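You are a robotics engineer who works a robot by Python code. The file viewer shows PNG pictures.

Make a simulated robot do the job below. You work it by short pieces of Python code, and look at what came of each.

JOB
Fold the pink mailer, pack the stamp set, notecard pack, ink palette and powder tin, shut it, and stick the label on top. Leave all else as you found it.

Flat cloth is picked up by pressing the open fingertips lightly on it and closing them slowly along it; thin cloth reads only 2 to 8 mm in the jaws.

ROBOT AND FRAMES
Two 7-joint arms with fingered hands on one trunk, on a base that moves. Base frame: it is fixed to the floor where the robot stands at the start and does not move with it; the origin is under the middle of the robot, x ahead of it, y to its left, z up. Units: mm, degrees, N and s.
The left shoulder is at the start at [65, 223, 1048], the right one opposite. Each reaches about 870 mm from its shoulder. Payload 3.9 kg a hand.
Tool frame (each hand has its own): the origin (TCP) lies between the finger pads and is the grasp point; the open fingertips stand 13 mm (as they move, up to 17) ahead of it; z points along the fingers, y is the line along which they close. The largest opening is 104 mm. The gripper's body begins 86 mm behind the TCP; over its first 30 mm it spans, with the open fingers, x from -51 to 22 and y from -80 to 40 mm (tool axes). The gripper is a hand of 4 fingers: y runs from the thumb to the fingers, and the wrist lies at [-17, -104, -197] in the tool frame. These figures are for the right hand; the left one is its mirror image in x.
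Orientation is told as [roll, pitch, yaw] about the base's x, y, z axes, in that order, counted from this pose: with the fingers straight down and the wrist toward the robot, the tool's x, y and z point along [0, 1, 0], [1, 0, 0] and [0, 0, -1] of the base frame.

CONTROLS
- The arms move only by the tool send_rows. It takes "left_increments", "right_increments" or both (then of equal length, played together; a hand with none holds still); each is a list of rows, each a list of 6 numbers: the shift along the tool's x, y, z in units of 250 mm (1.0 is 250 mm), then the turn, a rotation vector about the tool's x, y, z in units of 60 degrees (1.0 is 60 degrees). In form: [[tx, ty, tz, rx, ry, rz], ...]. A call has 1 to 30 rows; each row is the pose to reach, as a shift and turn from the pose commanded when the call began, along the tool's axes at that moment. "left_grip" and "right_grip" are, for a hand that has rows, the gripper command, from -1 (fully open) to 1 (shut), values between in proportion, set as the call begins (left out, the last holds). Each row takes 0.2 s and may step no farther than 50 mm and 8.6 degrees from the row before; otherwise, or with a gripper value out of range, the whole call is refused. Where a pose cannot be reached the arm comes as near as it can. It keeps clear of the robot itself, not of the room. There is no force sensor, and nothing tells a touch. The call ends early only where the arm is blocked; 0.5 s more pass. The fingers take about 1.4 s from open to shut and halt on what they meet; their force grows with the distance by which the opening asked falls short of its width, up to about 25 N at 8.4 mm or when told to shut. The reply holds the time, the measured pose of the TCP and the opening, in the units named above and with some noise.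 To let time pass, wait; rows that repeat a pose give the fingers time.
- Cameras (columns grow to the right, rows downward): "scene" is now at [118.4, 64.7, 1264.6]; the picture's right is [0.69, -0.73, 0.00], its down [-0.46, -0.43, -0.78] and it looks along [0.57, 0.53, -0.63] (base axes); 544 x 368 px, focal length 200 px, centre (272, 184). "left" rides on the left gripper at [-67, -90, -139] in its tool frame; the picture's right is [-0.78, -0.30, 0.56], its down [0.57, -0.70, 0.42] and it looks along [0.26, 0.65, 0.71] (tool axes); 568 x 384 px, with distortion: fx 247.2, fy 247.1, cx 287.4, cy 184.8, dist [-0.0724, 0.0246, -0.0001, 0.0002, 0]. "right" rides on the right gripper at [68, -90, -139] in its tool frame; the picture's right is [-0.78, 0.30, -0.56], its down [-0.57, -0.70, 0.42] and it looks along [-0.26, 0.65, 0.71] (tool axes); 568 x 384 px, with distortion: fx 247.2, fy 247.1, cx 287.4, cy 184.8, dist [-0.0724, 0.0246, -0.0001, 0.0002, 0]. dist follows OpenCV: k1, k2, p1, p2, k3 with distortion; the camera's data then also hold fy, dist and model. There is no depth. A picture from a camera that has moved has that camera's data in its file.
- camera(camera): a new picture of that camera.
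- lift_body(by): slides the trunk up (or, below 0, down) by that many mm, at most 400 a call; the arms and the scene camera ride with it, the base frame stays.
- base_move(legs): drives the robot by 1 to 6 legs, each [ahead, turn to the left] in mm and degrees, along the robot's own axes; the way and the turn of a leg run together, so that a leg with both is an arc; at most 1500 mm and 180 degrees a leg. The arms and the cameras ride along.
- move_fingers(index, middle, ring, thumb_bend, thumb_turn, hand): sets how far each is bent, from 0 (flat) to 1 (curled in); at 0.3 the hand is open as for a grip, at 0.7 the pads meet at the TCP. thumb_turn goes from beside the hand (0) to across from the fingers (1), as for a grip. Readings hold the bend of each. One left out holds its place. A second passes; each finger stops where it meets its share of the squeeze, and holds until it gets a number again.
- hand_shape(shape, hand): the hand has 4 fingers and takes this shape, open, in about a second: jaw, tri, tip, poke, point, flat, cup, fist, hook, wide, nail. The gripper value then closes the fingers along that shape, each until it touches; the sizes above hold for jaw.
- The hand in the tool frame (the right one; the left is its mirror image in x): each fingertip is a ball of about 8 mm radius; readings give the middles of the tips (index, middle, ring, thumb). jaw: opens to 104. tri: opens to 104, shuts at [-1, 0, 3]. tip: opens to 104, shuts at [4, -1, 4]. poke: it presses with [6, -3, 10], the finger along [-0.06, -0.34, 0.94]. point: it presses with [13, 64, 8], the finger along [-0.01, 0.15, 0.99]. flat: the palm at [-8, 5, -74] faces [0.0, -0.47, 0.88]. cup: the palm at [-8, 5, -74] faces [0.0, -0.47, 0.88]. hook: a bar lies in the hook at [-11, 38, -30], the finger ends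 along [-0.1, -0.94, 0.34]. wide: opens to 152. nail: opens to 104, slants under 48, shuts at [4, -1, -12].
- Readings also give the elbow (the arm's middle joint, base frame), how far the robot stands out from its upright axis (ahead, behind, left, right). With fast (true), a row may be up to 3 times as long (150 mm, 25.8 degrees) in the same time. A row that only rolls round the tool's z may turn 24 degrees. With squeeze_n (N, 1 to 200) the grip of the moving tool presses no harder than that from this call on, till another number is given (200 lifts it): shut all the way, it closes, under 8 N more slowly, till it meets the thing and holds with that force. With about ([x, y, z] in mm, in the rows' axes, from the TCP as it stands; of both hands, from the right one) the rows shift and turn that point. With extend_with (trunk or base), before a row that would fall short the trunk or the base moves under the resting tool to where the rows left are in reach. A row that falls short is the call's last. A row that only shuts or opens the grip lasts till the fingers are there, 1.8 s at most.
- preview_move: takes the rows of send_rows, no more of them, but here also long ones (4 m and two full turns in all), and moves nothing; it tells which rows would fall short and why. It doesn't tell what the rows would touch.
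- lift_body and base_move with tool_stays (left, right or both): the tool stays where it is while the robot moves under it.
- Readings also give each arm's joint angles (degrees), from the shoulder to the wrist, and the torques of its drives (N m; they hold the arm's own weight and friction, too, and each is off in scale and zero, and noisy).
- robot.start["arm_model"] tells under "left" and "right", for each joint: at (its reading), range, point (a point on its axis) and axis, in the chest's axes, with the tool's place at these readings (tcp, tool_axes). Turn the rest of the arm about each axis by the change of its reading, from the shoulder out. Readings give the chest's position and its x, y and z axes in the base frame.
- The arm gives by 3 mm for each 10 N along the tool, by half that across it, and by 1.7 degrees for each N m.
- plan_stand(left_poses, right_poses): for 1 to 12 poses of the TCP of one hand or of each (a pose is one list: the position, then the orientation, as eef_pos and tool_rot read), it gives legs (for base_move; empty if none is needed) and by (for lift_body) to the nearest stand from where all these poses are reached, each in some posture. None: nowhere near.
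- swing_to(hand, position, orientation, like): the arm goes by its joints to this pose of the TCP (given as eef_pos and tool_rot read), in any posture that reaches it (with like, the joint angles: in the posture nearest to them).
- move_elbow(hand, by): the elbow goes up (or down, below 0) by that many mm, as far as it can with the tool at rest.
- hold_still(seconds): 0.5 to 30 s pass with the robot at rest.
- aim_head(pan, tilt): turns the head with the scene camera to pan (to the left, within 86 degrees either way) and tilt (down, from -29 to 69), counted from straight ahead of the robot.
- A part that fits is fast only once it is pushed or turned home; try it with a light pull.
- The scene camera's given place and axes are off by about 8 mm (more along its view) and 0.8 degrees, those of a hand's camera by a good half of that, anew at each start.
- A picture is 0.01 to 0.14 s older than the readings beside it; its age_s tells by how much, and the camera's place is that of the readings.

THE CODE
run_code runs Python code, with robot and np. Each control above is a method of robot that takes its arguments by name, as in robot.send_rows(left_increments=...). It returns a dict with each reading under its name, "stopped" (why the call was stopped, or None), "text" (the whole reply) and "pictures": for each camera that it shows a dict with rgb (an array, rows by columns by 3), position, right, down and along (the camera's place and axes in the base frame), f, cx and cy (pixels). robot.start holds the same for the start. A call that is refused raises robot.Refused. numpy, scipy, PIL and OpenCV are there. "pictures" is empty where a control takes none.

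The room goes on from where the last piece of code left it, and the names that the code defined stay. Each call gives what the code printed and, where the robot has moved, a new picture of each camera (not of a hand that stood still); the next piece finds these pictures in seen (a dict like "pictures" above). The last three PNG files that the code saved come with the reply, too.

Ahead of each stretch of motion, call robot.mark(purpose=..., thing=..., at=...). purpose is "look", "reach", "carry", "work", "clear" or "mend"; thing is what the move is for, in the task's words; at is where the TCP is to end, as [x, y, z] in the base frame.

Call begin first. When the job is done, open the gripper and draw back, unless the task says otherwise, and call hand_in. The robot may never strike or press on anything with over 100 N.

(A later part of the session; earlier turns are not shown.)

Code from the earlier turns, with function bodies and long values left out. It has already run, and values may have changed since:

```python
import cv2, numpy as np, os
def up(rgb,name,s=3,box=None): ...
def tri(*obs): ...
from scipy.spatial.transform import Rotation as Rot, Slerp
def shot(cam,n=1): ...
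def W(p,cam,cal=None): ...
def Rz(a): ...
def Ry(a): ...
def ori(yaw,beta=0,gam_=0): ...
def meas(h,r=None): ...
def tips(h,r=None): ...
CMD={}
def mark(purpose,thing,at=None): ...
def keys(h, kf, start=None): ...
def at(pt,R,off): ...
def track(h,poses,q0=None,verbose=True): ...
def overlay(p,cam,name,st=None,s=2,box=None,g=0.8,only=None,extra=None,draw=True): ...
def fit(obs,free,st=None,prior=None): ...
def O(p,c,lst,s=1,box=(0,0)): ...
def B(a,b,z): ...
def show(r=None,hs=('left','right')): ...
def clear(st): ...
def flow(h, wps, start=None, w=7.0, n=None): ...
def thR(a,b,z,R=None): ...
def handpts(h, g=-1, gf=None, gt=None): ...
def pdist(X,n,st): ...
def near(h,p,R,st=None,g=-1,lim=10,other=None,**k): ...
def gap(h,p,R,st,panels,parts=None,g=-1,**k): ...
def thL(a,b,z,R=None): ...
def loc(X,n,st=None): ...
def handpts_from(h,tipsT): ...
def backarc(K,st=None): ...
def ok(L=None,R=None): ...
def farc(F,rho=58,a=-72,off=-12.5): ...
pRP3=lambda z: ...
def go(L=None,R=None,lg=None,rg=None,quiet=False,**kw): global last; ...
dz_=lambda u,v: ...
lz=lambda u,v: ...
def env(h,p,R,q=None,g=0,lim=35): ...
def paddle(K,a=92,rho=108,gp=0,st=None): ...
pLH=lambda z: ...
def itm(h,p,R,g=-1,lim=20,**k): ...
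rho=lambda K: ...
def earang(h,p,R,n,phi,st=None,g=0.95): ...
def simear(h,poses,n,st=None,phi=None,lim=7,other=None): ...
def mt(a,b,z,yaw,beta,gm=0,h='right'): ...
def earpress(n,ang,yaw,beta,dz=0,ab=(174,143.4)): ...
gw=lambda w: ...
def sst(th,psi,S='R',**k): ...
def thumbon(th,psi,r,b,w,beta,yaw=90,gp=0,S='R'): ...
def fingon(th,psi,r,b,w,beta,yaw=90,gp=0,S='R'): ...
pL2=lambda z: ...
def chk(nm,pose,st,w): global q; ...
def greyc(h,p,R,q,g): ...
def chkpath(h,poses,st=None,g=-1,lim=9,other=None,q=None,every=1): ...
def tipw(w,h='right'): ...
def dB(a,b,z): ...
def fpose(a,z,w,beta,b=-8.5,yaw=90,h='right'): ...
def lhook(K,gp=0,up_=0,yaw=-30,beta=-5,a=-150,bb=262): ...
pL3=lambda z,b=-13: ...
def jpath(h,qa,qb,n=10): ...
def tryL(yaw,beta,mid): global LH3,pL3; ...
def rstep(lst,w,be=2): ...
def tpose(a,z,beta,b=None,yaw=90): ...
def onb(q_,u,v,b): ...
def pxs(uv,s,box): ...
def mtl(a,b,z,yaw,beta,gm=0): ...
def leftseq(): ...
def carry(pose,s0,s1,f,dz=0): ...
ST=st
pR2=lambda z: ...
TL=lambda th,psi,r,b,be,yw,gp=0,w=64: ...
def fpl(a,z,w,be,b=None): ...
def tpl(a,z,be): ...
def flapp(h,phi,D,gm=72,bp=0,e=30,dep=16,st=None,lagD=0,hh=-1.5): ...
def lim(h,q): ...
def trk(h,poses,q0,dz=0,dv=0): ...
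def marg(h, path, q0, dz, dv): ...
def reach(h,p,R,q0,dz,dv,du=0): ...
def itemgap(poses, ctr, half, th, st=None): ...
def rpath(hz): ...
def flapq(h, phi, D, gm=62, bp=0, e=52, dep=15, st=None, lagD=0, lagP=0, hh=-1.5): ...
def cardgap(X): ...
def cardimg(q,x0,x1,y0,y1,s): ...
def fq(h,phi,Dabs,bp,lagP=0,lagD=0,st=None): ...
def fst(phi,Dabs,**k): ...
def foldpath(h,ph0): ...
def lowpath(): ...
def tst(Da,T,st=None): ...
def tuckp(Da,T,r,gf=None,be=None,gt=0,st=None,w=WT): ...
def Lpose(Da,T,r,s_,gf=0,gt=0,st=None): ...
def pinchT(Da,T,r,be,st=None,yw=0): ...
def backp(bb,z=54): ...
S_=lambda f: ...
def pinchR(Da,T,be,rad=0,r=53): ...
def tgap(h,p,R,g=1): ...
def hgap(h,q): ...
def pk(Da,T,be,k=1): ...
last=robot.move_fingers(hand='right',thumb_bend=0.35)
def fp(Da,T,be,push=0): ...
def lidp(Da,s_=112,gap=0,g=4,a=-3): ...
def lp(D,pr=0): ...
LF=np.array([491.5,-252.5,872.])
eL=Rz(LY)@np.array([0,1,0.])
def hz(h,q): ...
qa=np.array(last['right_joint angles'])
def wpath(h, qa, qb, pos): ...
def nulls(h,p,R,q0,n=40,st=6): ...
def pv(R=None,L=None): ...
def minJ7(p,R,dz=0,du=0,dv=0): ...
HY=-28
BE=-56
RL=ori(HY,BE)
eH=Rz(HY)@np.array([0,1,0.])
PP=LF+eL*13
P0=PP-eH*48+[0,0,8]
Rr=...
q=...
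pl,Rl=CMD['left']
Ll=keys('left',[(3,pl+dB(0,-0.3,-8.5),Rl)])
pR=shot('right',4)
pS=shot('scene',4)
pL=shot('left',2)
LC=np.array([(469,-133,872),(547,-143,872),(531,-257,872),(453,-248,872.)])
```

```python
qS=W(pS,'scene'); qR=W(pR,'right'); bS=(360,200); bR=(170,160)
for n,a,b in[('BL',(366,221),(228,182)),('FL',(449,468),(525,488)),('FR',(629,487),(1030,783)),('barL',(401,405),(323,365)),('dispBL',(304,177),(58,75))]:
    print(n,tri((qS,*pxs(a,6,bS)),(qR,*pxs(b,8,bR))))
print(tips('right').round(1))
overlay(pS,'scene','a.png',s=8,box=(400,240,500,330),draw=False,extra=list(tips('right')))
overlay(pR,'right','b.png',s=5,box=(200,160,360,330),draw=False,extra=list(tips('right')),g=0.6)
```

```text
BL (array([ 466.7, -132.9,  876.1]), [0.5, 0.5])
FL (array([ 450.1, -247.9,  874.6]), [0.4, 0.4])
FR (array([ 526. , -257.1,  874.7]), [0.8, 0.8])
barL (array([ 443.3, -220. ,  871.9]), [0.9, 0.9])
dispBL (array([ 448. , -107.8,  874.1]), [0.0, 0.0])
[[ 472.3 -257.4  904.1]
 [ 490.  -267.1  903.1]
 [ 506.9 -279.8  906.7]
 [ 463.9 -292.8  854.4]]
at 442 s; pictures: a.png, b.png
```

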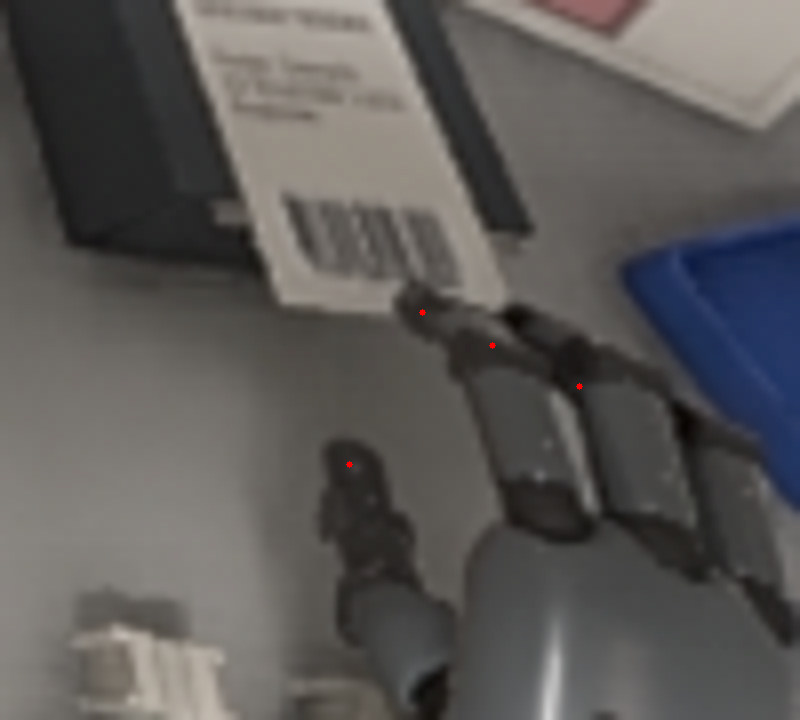

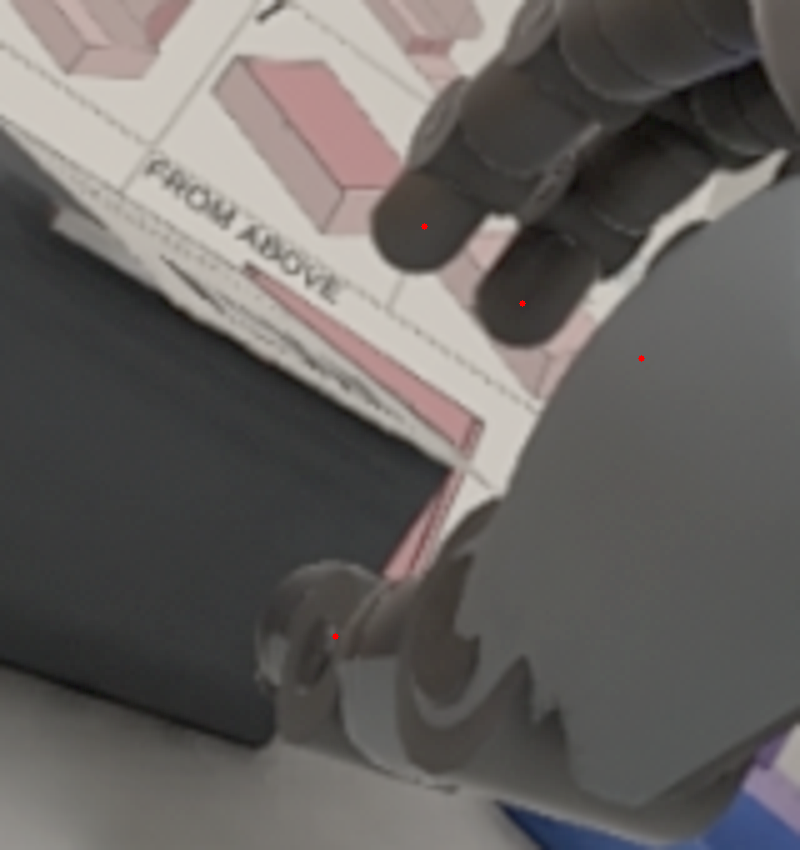

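```python
LF=np.array([488.,-253.,874.7]); offR=CMD['right'][0]-meas('right')[0]; print(offR.round(1))
PP=at(LF+eL*14,RL,(0,0,3.5))+offR
Rr=keys('right',[(3,PP-eH*12,RL),(5,PP,RL)])
pl,Rl=CMD['left']
Ll=keys('left',[(1,pl+[0,0,8],Rl),(2,pl+dB(0,6,26),Rl),(5,B(-8,62,803+142),Rl)])
chkpath('left',Ll,st=tst(90,90),g=1,lim=5,every=4)
if ok(L=Ll,R=Rr):
    mark('reach','label',PP)
    go(L=Ll,R=Rr,rg=gw(40),quiet=True); show(); print(tips('right').round(1))
    pR=shot('right',3); pS=shot('scene',4); pL=shot('left',2)
    overlay(pR,'right','b.png',s=5,box=(160,130,380,330),draw=False,g=0.6)
    overlay(pL,'left','c.png',st=tst(90,90),s=2,only=['D','F'],g=0.7)
    overlay(pS,'scene','a.png',st=tst(90,90),s=9,box=(215,145,320,235),draw=False)
```

```text
[-0.1 -2.7 -1.8]
0 [ -9 -29  86] [42, 38, -49, 78, -91, 65, 110] idx/D-:1 mid/D-:3 th/D-:3   
4 [ -8  62 142] [57, 29, -48, 54, -85, 72, 102]    
steps {'left': (np.float64(41.5), np.float64(0.0)), 'right': (np.float64(11.7), np.float64(0.0))} 5
every row is in reach
left fingertips at the last pose, as now bent (base frame): [[697.0, 542.0, 941.0], [693.0, 559.0, 942.0], [689.0, 577.0, 946.0], [688.0, 548.0, 943.0]]
right fingertips at the last pose, as now bent (base frame): [[1258.0, 444.0, 898.0], [1278.0, 442.0, 897.0], [1299.0, 438.0, 900.0], [1265.0, 408.0, 848.0]]
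t 446.4 stopped: None
  left [ 19.2 112.9 944.9] err [ 3.1  2.5 -0.1] [-0.1  0.1  0.1] w 0.1 q [57, 27, -47, 53, -86, 72, 102] F [ 0.2 -0.4 -0.2]
  right [ 488.2 -241.   875.7] err [-0.1  3.4  0.8] [-0.3  0.1 -0.1] w 40.0 q [-26, 86, -64, 104, -73, -96, 164] F [ 0.3  0.5 -1.8]
[[ 489.2 -220.8  896.4]
 [ 507.4 -228.9  896.3]
 [ 523.5 -242.3  898.9]
 [ 481.6 -252.5  851. ]]
at 447 s; pictures: scene, right, left, b.png, c.png, a.png
```

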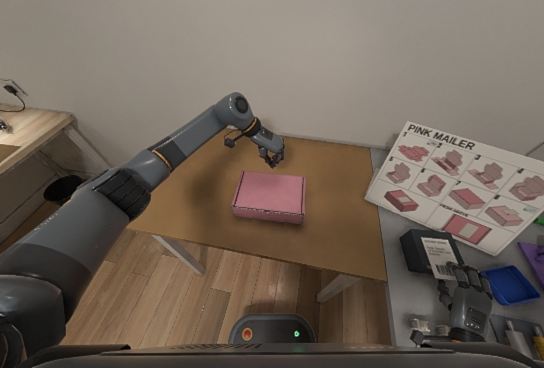

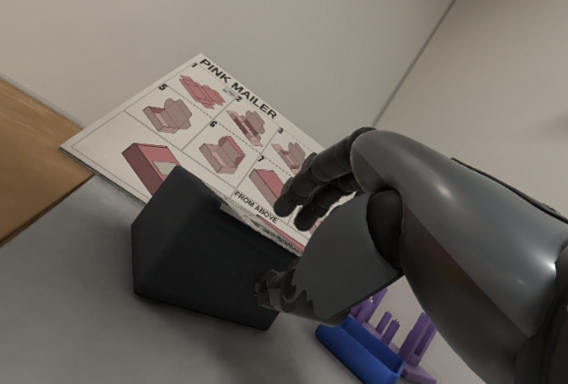

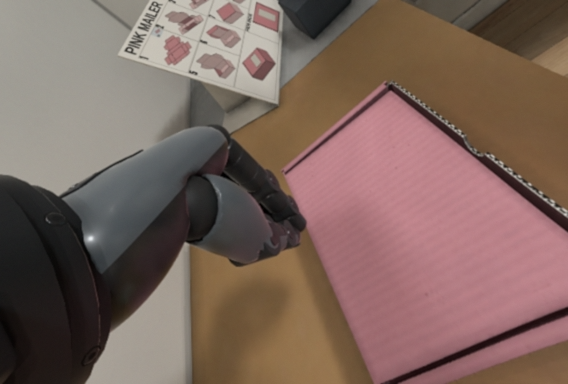

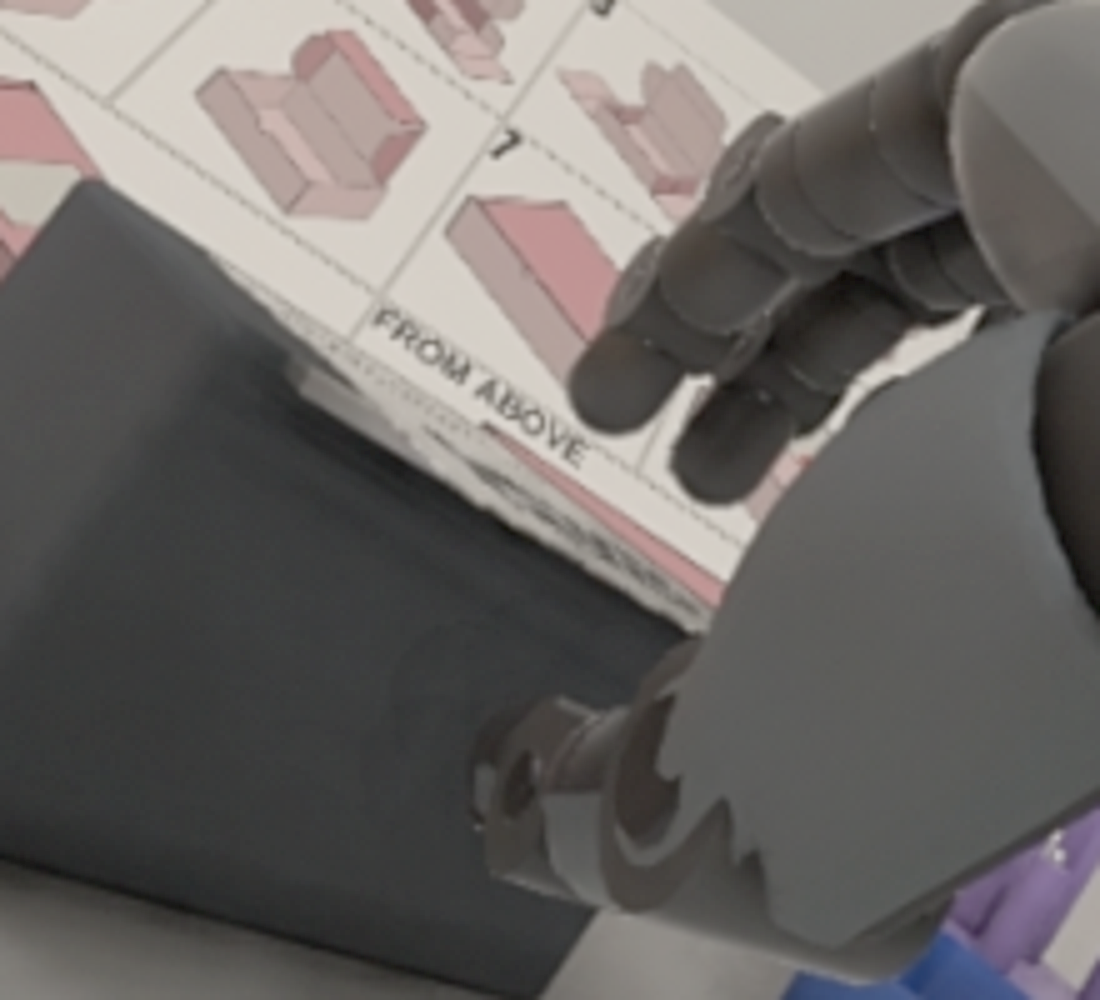

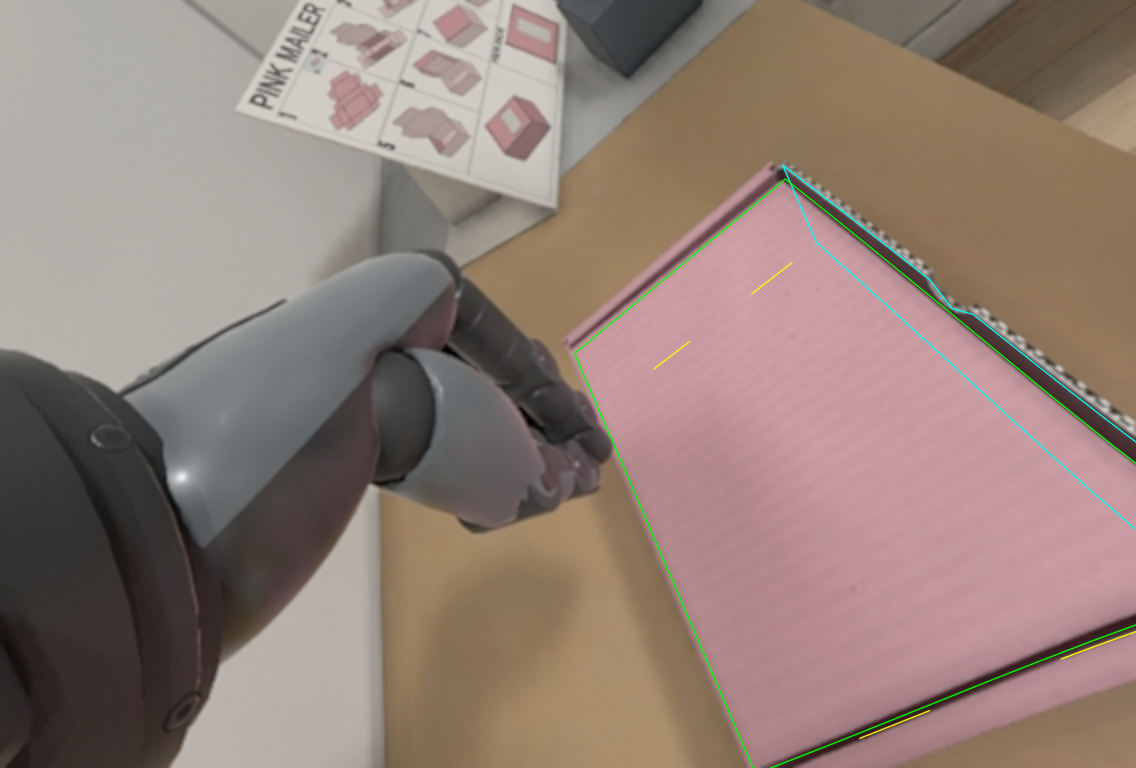

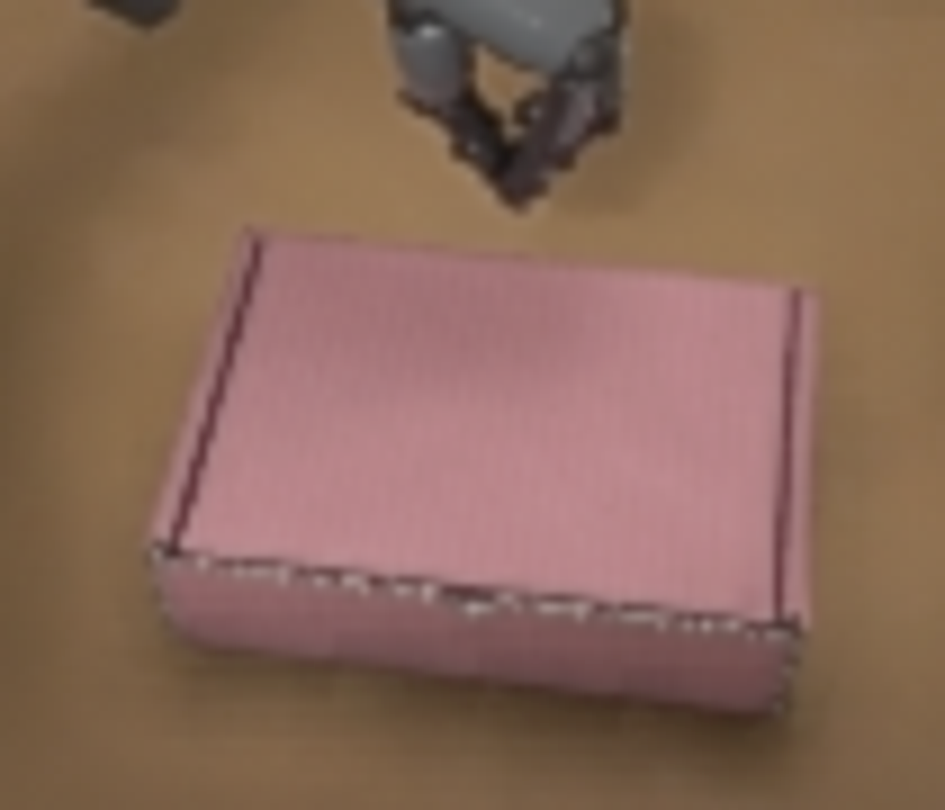

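```python
mark('reach','label',PP)
go(R=[CMD['right']],rg=1,squeeze_n=12,quiet=True); show(); print(last['right_fingertips'])
pR=shot('right',3); pS=shot('scene',4)
overlay(pR,'right','b.png',s=5,box=(160,130,380,330),draw=False,g=0.6)
up(pS['rgb'],'a.png',8,(390,215,510,325))
```

```text
t 450.0 stopped: None
  left [ 19.  112.7 945.1] err [3.  2.2 0.1] [-0.   0.  -0.2] w 0.1 q [57, 27, -47, 53, -86, 72, 102] F [ 0.3 -0.4 -0.7]
  right [ 488.4 -240.4  877.9] err [0. 4. 3.] [ 0.1 -0.6 -0.2] w 3.9 q [-25, 86, -64, 104, -74, -97, 163] F [-1.3  0.4 -8.7]
[[6.6, 7.9, 4.6], [-11.0, 10.2, 4.0], [-29.0, 7.1, 0.8], [-0.6, -6.5, 2.1]]
at 451 s; pictures: scene, right, b.png, a.png
```

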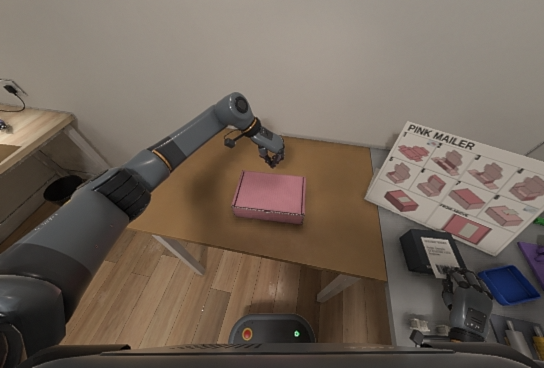

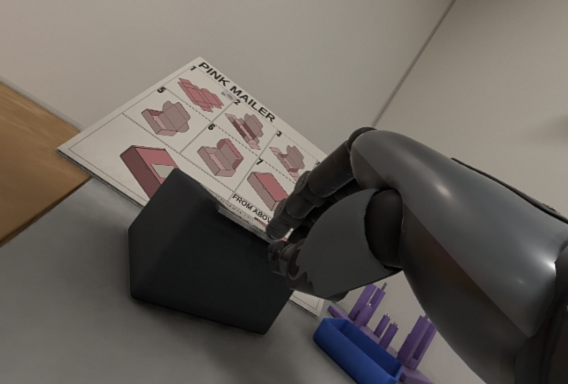

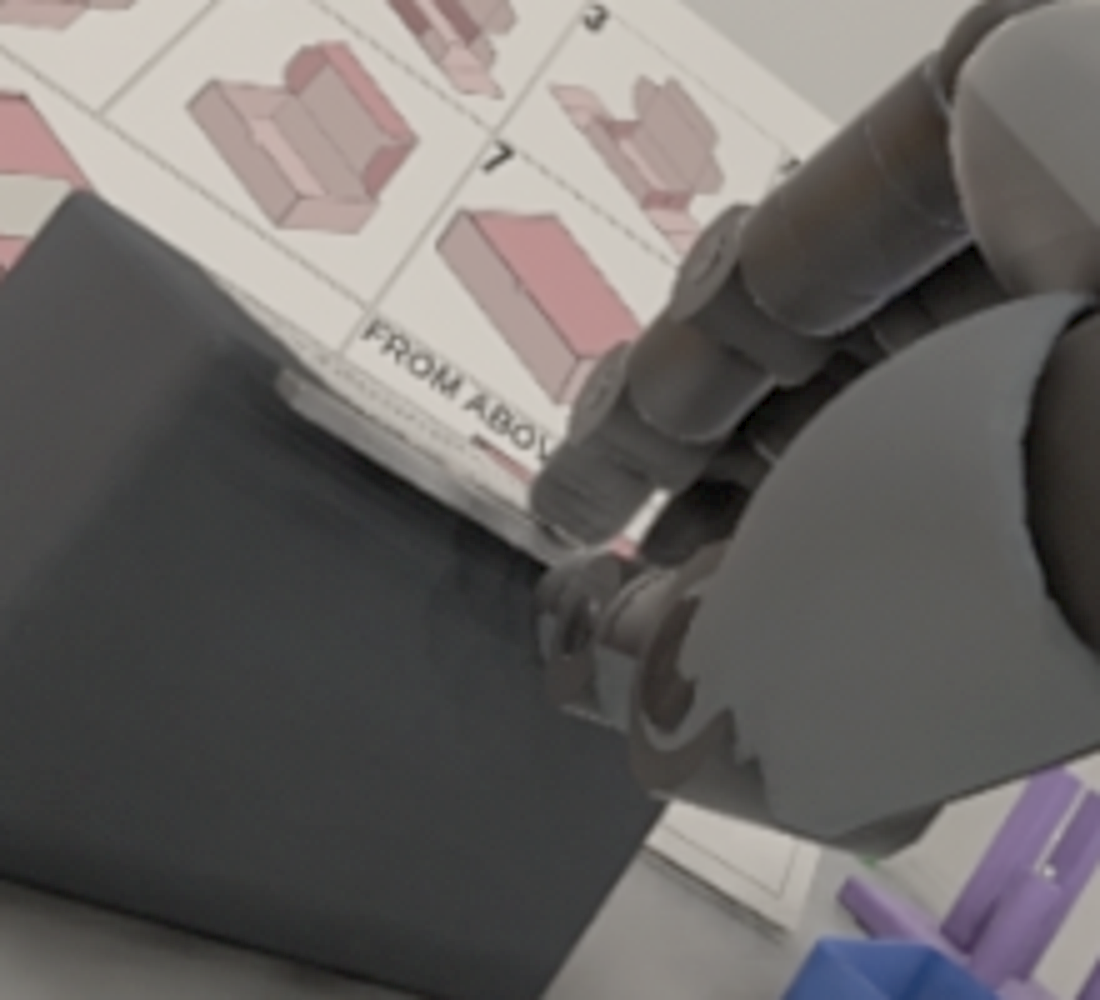

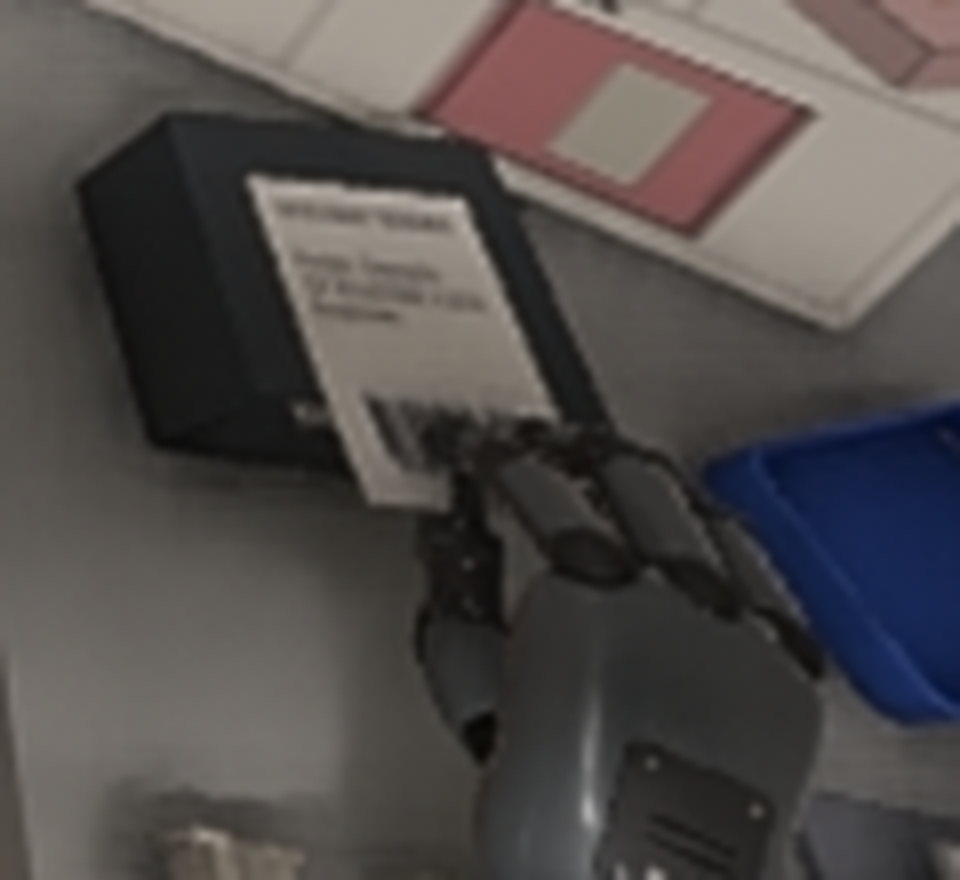

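```python
pr=CMD['right'][0]
Rr=keys('right',[(1,pr+[0,0,5],RL),(2,pr+eL*0.5+[0,0,13],RL),(3,pr+eL*2+[0,0,24],RL),(4,pr+eL*4+[0,0,36],RL),(5,pr+eL*7+[0,0,48],RL)])
if ok(R=Rr):
    mark('carry','label',B(21,-40,895))
    go(R=Rr,quiet=True); show(hs=('right',)); print(last['right_fingertips'])
    pR=shot('right',3); pS=shot('scene',4)
    overlay(pR,'right','b.png',s=4,box=(110,120,390,360),draw=False,g=0.6)
    up(pS['rgb'],'a.png',8,(390,205,510,315))
```

```text
steps {'right': (np.float64(12.4), np.float64(0.0))} 5
every row is in reach
right fingertips at the last pose, as now bent (base frame): [[1257.0, 438.0, 928.0], [1275.0, 438.0, 929.0], [1294.0, 432.0, 929.0], [1264.0, 427.0, 916.0]]
t 454.1 stopped: None
  right [ 486.1 -232.7  922.9] err [-3.2  4.7  0. ] [-0.4  0.1 -0.1] w 1.3 q [-28, 96, -62, 114, -70, -98, 164] F [ 0.3  0.8 -2.3]
[[6.7, 5.0, 3.7], [-10.3, 8.3, 3.4], [-30.2, 5.5, 0.2], [-0.1, -5.8, 2.2]]
at 455 s; pictures: scene, right, b.png, a.png
```

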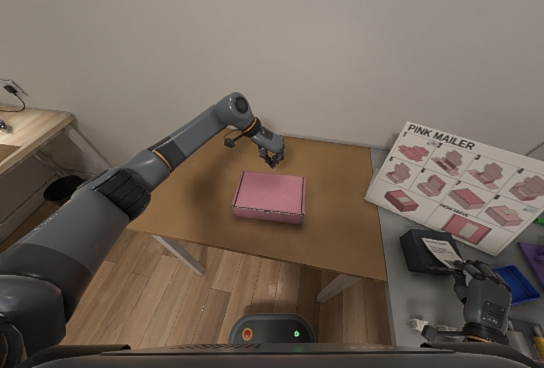

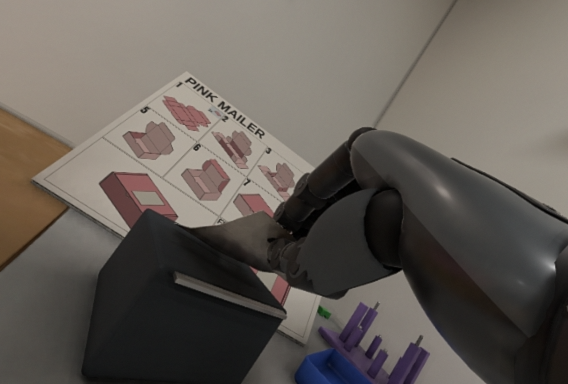

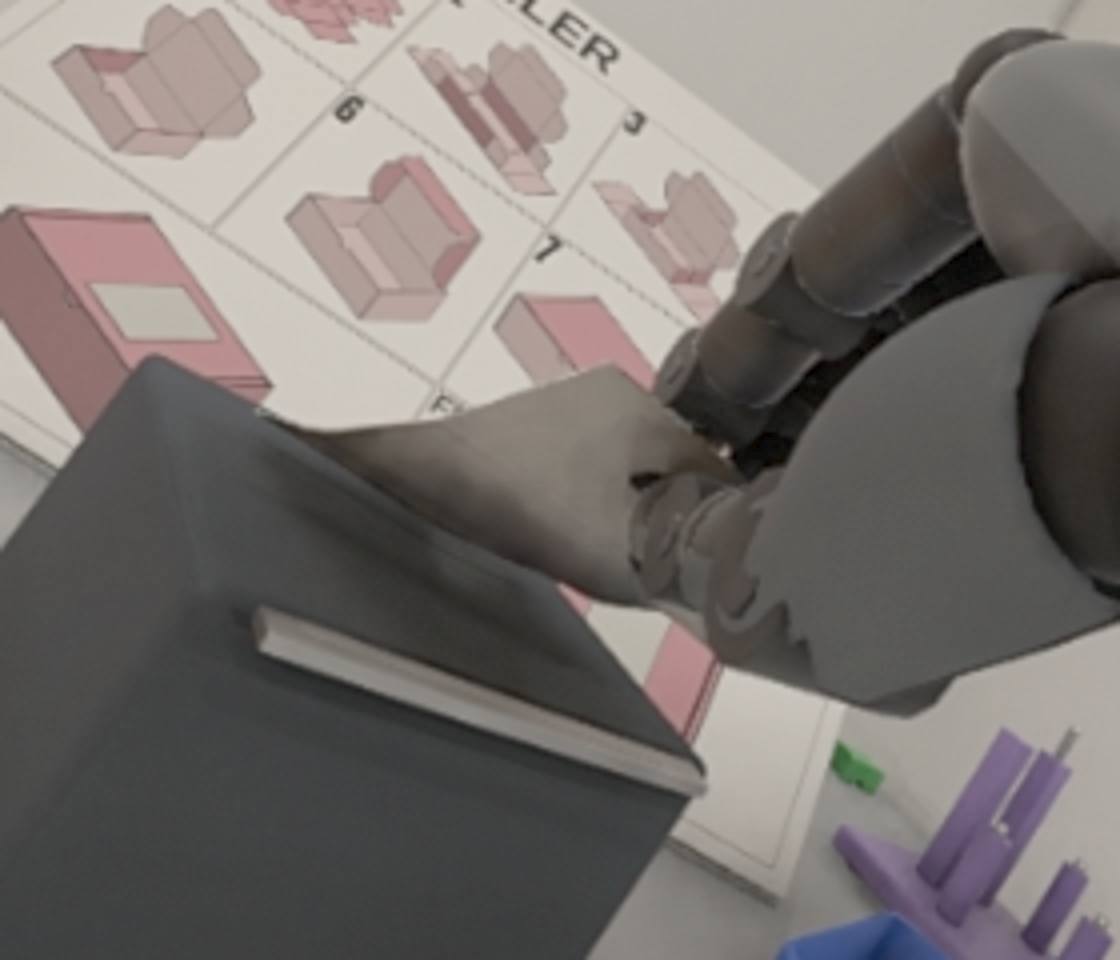

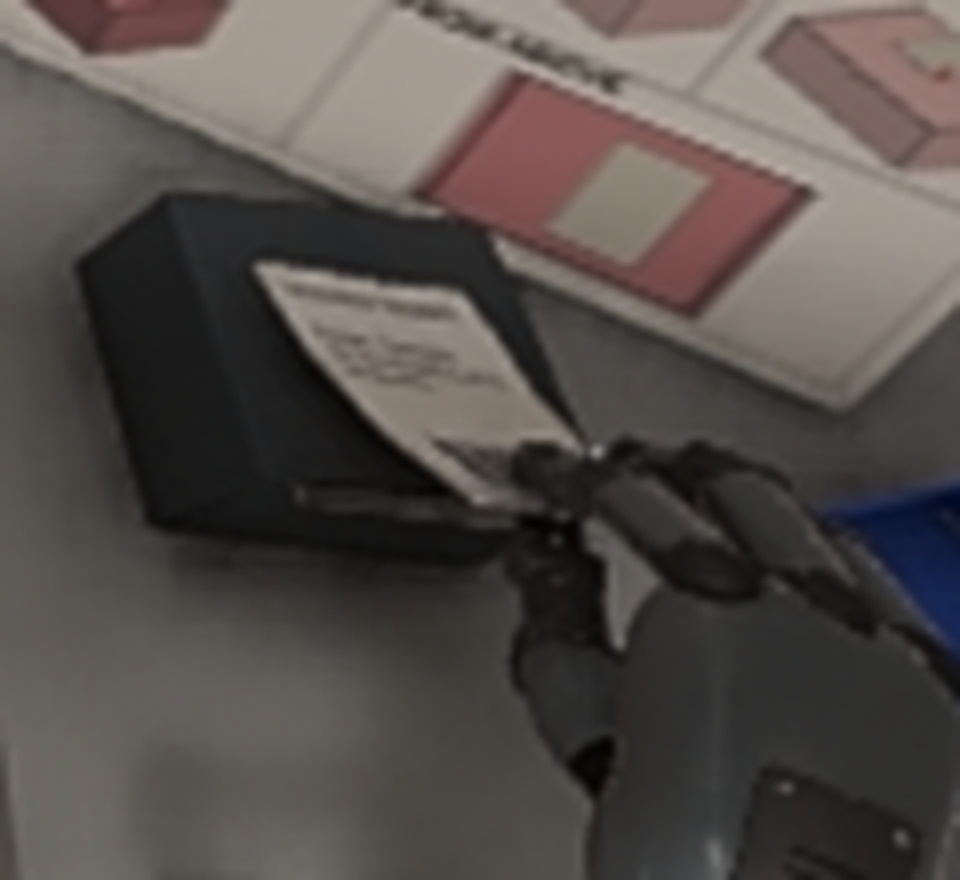

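```python
pr=CMD['right'][0]; RH=ori(-30,BE); PH=B(21,-68,985)
Rr=keys('right',[(2,pr+eL*10+[0,0,28],RL),(4,pr+eL*20+[-3,0,62],RL),(6,pr+eL*28+[-35,0,82],RL),(11,[270,-120,1000],RH),(16,PH+[35,-8,5],RH),(18,PH,RH)])
q=np.array(last['right_joint angles'])
for i,(p,R) in enumerate(Rr):
    q=track('right',[(p,R)],q,verbose=False)
    if i%2: print(i,p.round(),q.round().astype(int).tolist(),env('right',p,R,q),near('right',p,R,st=tst(90,90),g=1,lim=30,other=(*CMD['left'],1)))
for p in(B(21,-35,935),B(21,-40,892)):
    q=track('right',[(p,RH)]*2,q,verbose=False); print(q.round().astype(int).tolist(),hgap('right',q),near('right',p,RH,st=tst(90,90),g=1,lim=15))
print(pv(R=Rr+flow('right',[(B(21,-40,892),RH,25)],start=Rr[-1])))
if ok(R=Rr):
    mark('carry','label',B(21,-40,895))
    go(R=Rr,quiet=True); show(hs=('right',)); print(last['right_fingertips'])
    last=robot.hold_still(seconds=0.5) if 0 else last
    pR=shot('right',2); pS=shot('scene',4); pL=shot('left',2)
    overlay(pR,'right','b.png',s=2,st=tst(90,90),only=['D'],g=0.7)
    overlay(pL,'left','c.png',s=2,st=tst(90,90),only=['D'],g=0.7)
    overlay(pS,'scene','a.png',st=tst(90,90),s=9,box=(215,145,320,245),draw=False)
```

```text
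1 [ 491. -228.  951.] [-29, 102, -61, 119, -68, -99, 165] th/disp:31 
3 [ 489. -218.  985.] [-29, 110, -62, 125, -64, -101, 167]  
5 [ 458. -210. 1005.] [-27, 112, -62, 132, -63, -103, 162]  
7 [ 396. -182. 1004.] [-23, 99, -59, 136, -66, -101, 144]  
9 [ 312. -140. 1001.] [-15, 74, -58, 135, -71, -97, 118]  
11 [ 226. -100.  998.] [-5, 50, -61, 127, -75, -96, 100]  
13 [130. -58. 995.] [3, 27, -64, 113, -78, -96, 90]  
15 [ 58. -31. 990.] [8, 12, -64, 99, -80, -95, 89]  
17 [ 23. -23. 985.] [10, 5, -63, 91, -82, -95, 89]  
[11, 4, -61, 80, -81, -91, 98] 81 
[10, 3, -61, 72, -83, -90, 105] 40 th/F+:10 thP/F+:6 thM/F-:12 idx/D-:13 mid/D-:13 rng/D-:15 th/D-:-1 thP/D-:-2 thM/D-:14 th/T+:5 thP/T+:2 thM/T-:15
every row is in reach
steps {'right': (np.float64(53.0), np.float64(0.4))} 18
every row is in reach
right fingertips at the last pose, as now bent (base frame): [[744.0, 438.0, 986.0], [762.0, 438.0, 988.0], [780.0, 432.0, 987.0], [750.0, 431.0, 978.0]]
Traceback (most recent call last):
  File "code264", line 12, in <module>
    go(R=Rr,quiet=True); show(hs=('right',)); print(last['right_fingertips'])
    ~~^^^^^^^^^^^^^^^^^
  File "code58", line 6, in go
    st=steps(h,v); assert st[0]<=50 and st[1]<=8.6,(h,st)
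                          ^^^^^^^^^^^^^^^^^^^^^^^^
AssertionError: ('right', (np.float64(53.0), np.float64(0.4)))
at 457 s; pictures: scene
```

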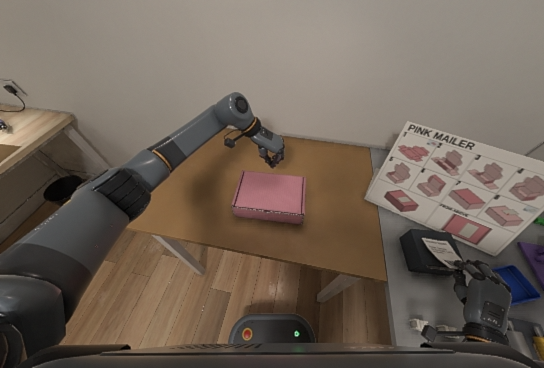

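```python
Rr=keys('right',[(2,pr+eL*10+[0,0,28],RL),(4,pr+eL*20+[-3,0,62],RL),(6,pr+eL*28+[-35,0,82],RL),(12,[270,-120,1000],RH),(18,PH+[35,-8,5],RH),(21,PH,RH)])
if ok(R=Rr):
    mark('carry','label',B(21,-40,895))
    go(R=Rr,quiet=True); show(hs=('right',)); print(last['right_fingertips'])
    pS=shot('scene',4); pR=shot('right',2); pL=shot('left',2)
    overlay(pR,'right','b.png',s=2,st=tst(90,90),only=['D'],g=0.7)
    overlay(pL,'left','c.png',s=2,st=tst(90,90),only=['D'],g=0.7)
    overlay(pS,'scene','a.png',st=tst(90,90),s=9,box=(215,145,320,245),draw=False)
```

```text
steps {'right': (np.float64(45.2), np.float64(0.3))} 21
every row is in reach
right fingertips at the last pose, as now bent (base frame): [[744.0, 438.0, 986.0], [762.0, 438.0, 988.0], [780.0, 432.0, 987.0], [750.0, 431.0, 978.0]]
t 463.5 stopped: None
  right [ 22.5 -17.4 984.1] err [-0.6  5.1 -0.9] [-0.3 -0.2  0. ] w 2.2 q [15, 8, -67, 91, -76, -100, 90] F [-1.2 -1.3  0. ]
[[6.7, 5.0, 3.7], [-10.6, 7.4, 3.4], [-30.0, 2.9, -0.2], [-0.1, -5.8, 2.2]]
at 464 s; pictures: scene, right, b.png, c.png, a.png
```

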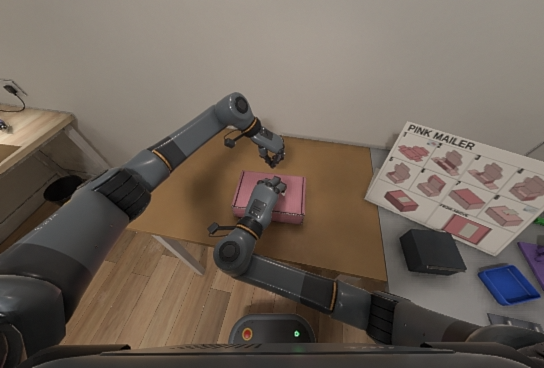

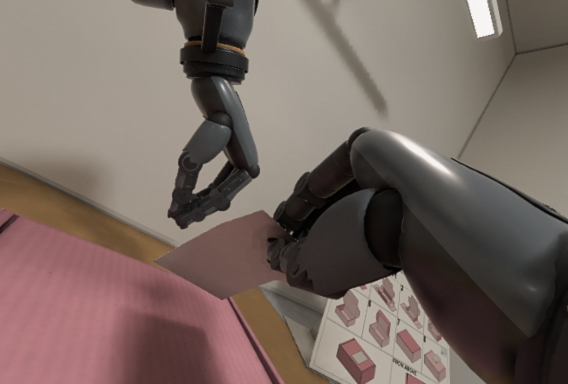

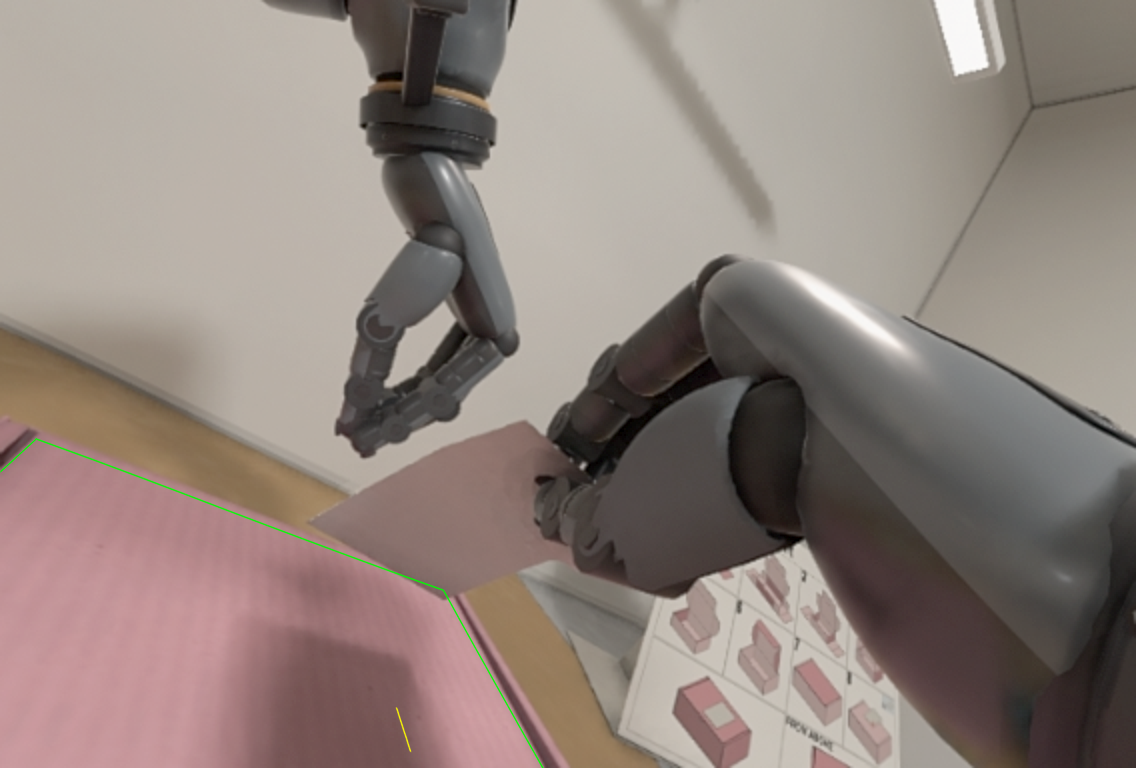

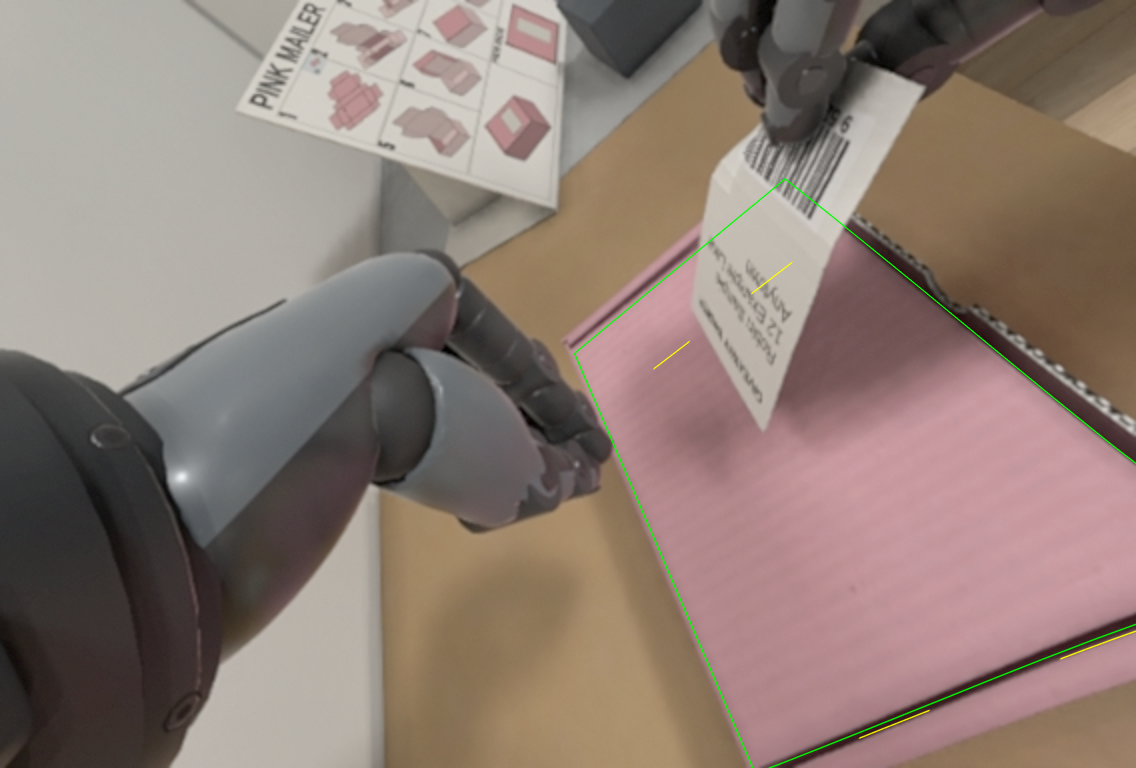

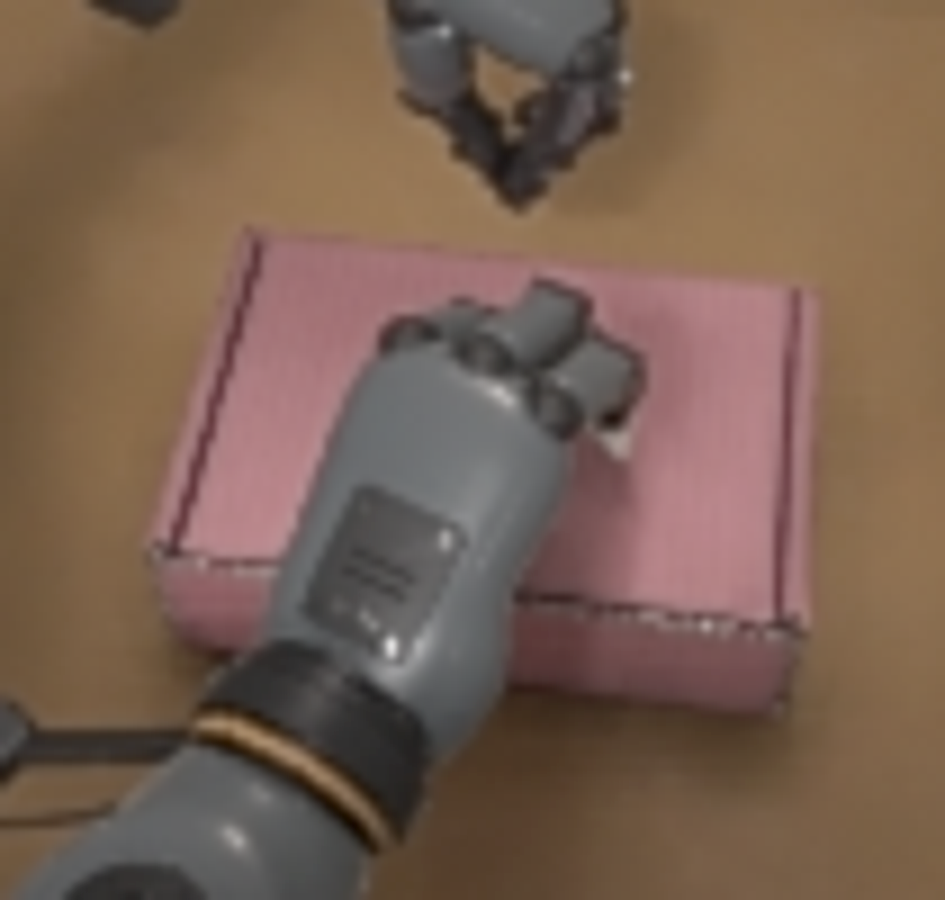

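```python
qL=W(pL,'left'); qR=W(pR,'right'); qS=W(pS,'scene'); z0=(0,0)
LP={}
for n,a,b in[('farL',(764,430),(311,522)),('farR',(692,307),(446,598)),('nearL',(924,86),(526,420)),('bendL',(836,243),(440,448))]:
    X,e=tri((qL,*pxs(a,2,z0)),(qR,*pxs(b,2,z0))); LP[n]=X; print(n,loc(X,'B'),e)
print('pinch',loc(meas('right')[0],'B'),loc(tips('right'),'B'))
print(np.linalg.norm(LP['farL']-LP['farR']),np.linalg.norm(LP['farL']-LP['nearL']))
obs=O(pS,'scene',[('K',(-117.5,151.5,-3),(247,229)),('K',(117.5,151.5,-3),(816,289)),('F',(117.5,-151.3),(800,630)),('F',(-117.5,-151.3),(151,545)),('B',(120,-79,-3),(778,715))],9,(215,145))
obs+=O(pL,'left',[('K',(117.5,151.5,-3),(566,343)),('D',(-109.5,151.5,-3),(750,765))],2)
obs+=O(pR,'right',[('D',(-109.5,151.5,-3),(37,431))],2)
s7=fit(obs,['u','v','yaw'],tst(90,90))
```

```text
farL [-20.5   5.8 110.3] [0.3, 0.3]
farR [ 53.6   2.  101.2] [0.9, 0.9]
nearL [-15.4 -69.7 191.8] [0.6, 0.6]
bendL [-17.2 -41.2 168.5] [0.2, 0.2]
pinch [ 19.6 -63.  181.1] [[ 15.4 -55.2 183.1]
 [ 31.9 -60.2 185.4]
 [ 48.2 -72.1 183.8]
 [ 19.2 -64.4 175.1]]
74.70321278231611 111.2141627671584
{'u': (15.2, 1.0), 'v': (47.7, 0.8), 'yaw': (-9.3, 0.3)} res [1.2, 0.1, -0.5, 0.2, -0.7, 0.0, 1.2, 0.7, -0.2, 0.7, 0.1, 0.5, 0.6, 2.6, 3.6, 1.6]
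at 464 s; pictures: none, as the robot has not moved
```

```python
ST.update(s7); ST['u']=14.5
offR=CMD['right'][0]-meas('right')[0]
eb=dB(0,1,0); RH2=Rz(3.2)@Rot.from_rotvec(-eb*np.radians(7)).as_matrix()@RH
pin=meas('right')[0]+meas('right')[1]@[0,0,3.5]
for n in LP: print(n,loc(RH2@RH.T@(LP[n]-pin)+pin,'B')-loc(pin,'B'))
def lpz(b,z,a=20): return at(B(a,b,803+z),RH2,(0,0,3.5))+offR,RH2
Rr=keys('right',[(3,*lpz(-12,162)),(5,*lpz(-4,146)),(7,*lpz(-19,131)),(9,*lpz(-31,115)),(11,*lpz(-37,98))])
q=np.array(last['right_joint angles'])
for i,(p,R) in enumerate(Rr):
    q=track('right',[(p,R)],q,verbose=False)
    if i%2==0: print(i,loc(p-offR,'B'),q.round().astype(int).tolist(),hgap('right',q),near('right',p-offR,R,st=tst(90,90),g=1,lim=12,other=(*meas('left'),1)))
ok(R=Rr)
```

```text
farL [-35.8  64.4 -73.3]
farR [ 38.9  64.5 -73.3]
nearL [-36.8 -11.3   8.2]
bendL [-37.2  17.2 -15.1]
0 [ 18.7 -41.5 176.2] [16, 9, -66, 89, -76, -97, 90] 128 
2 [ 18.9 -14.8 163.8] [17, 9, -64, 85, -76, -91, 89] 105 
4 [ 18.9  -6.8 147.8] [17, 8, -63, 82, -77, -90, 92] 87 
6 [ 18.9 -21.8 132.8] [14, 8, -63, 81, -79, -90, 94] 74 
8 [ 18.9 -33.8 116.8] [12, 7, -64, 79, -81, -90, 96] 61 
10 [ 18.9 -39.8  99.8] [11, 6, -64, 76, -83, -90, 98] 47 th/D-:9 thP/D-:8 thP/T+:11
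steps {'right': (np.float64(22.0), np.float64(2.6))} 11
every row is in reach
right fingertips at the last pose, as now bent (base frame): [[738.0, 460.0, 904.0], [756.0, 461.0, 908.0], [775.0, 455.0, 908.0], [746.0, 453.0, 896.0]]
at 466 s; pictures: scene
```

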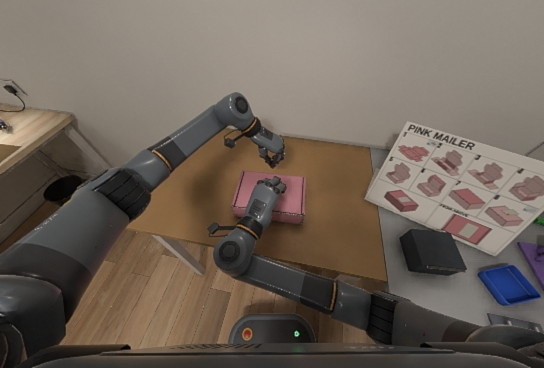

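```python
mark('carry','label',Rr[-1][0])
go(R=Rr,quiet=True); show(hs=('right',)); print(last['right_fingertips'],loc(tips('right'),'B'))
pS=shot('scene',3); pR=shot('right',2); pL=shot('left',2)
TL=[B(a,b,803+73.5) for a in(-17,59) for b in(-54,61)]
overlay(pR,'right','b.png',s=2,st=tst(90,90),only=['D'],g=0.7,extra=TL)
overlay(pL,'left','c.png',s=2,st=tst(90,90),only=['D'],g=0.7,extra=TL)
overlay(pS,'scene','a.png',st=tst(90,90),s=9,box=(215,145,320,245),draw=False,extra=TL)
```

```text
t 469.1 stopped: None
  right [ 25.6   4.1 901.7] err [-1.7  3.8 -2. ] [-0.4  0.2 -0.2] w 1.5 q [16, 9, -69, 76, -75, -95, 99] F [-0.8 -0.5 -1.2]
[[6.7, 5.0, 3.7], [-10.6, 7.4, 3.4], [-30.0, 2.2, 0.0], [-0.1, -5.8, 2.2]] [[ 13.2 -33.7 100.2]
 [ 29.6 -37.9 104.4]
 [ 46.5 -49.2 104. ]
 [ 18.4 -42.7  92.7]]
at 470 s; pictures: scene, right, b.png, c.png, a.png
```

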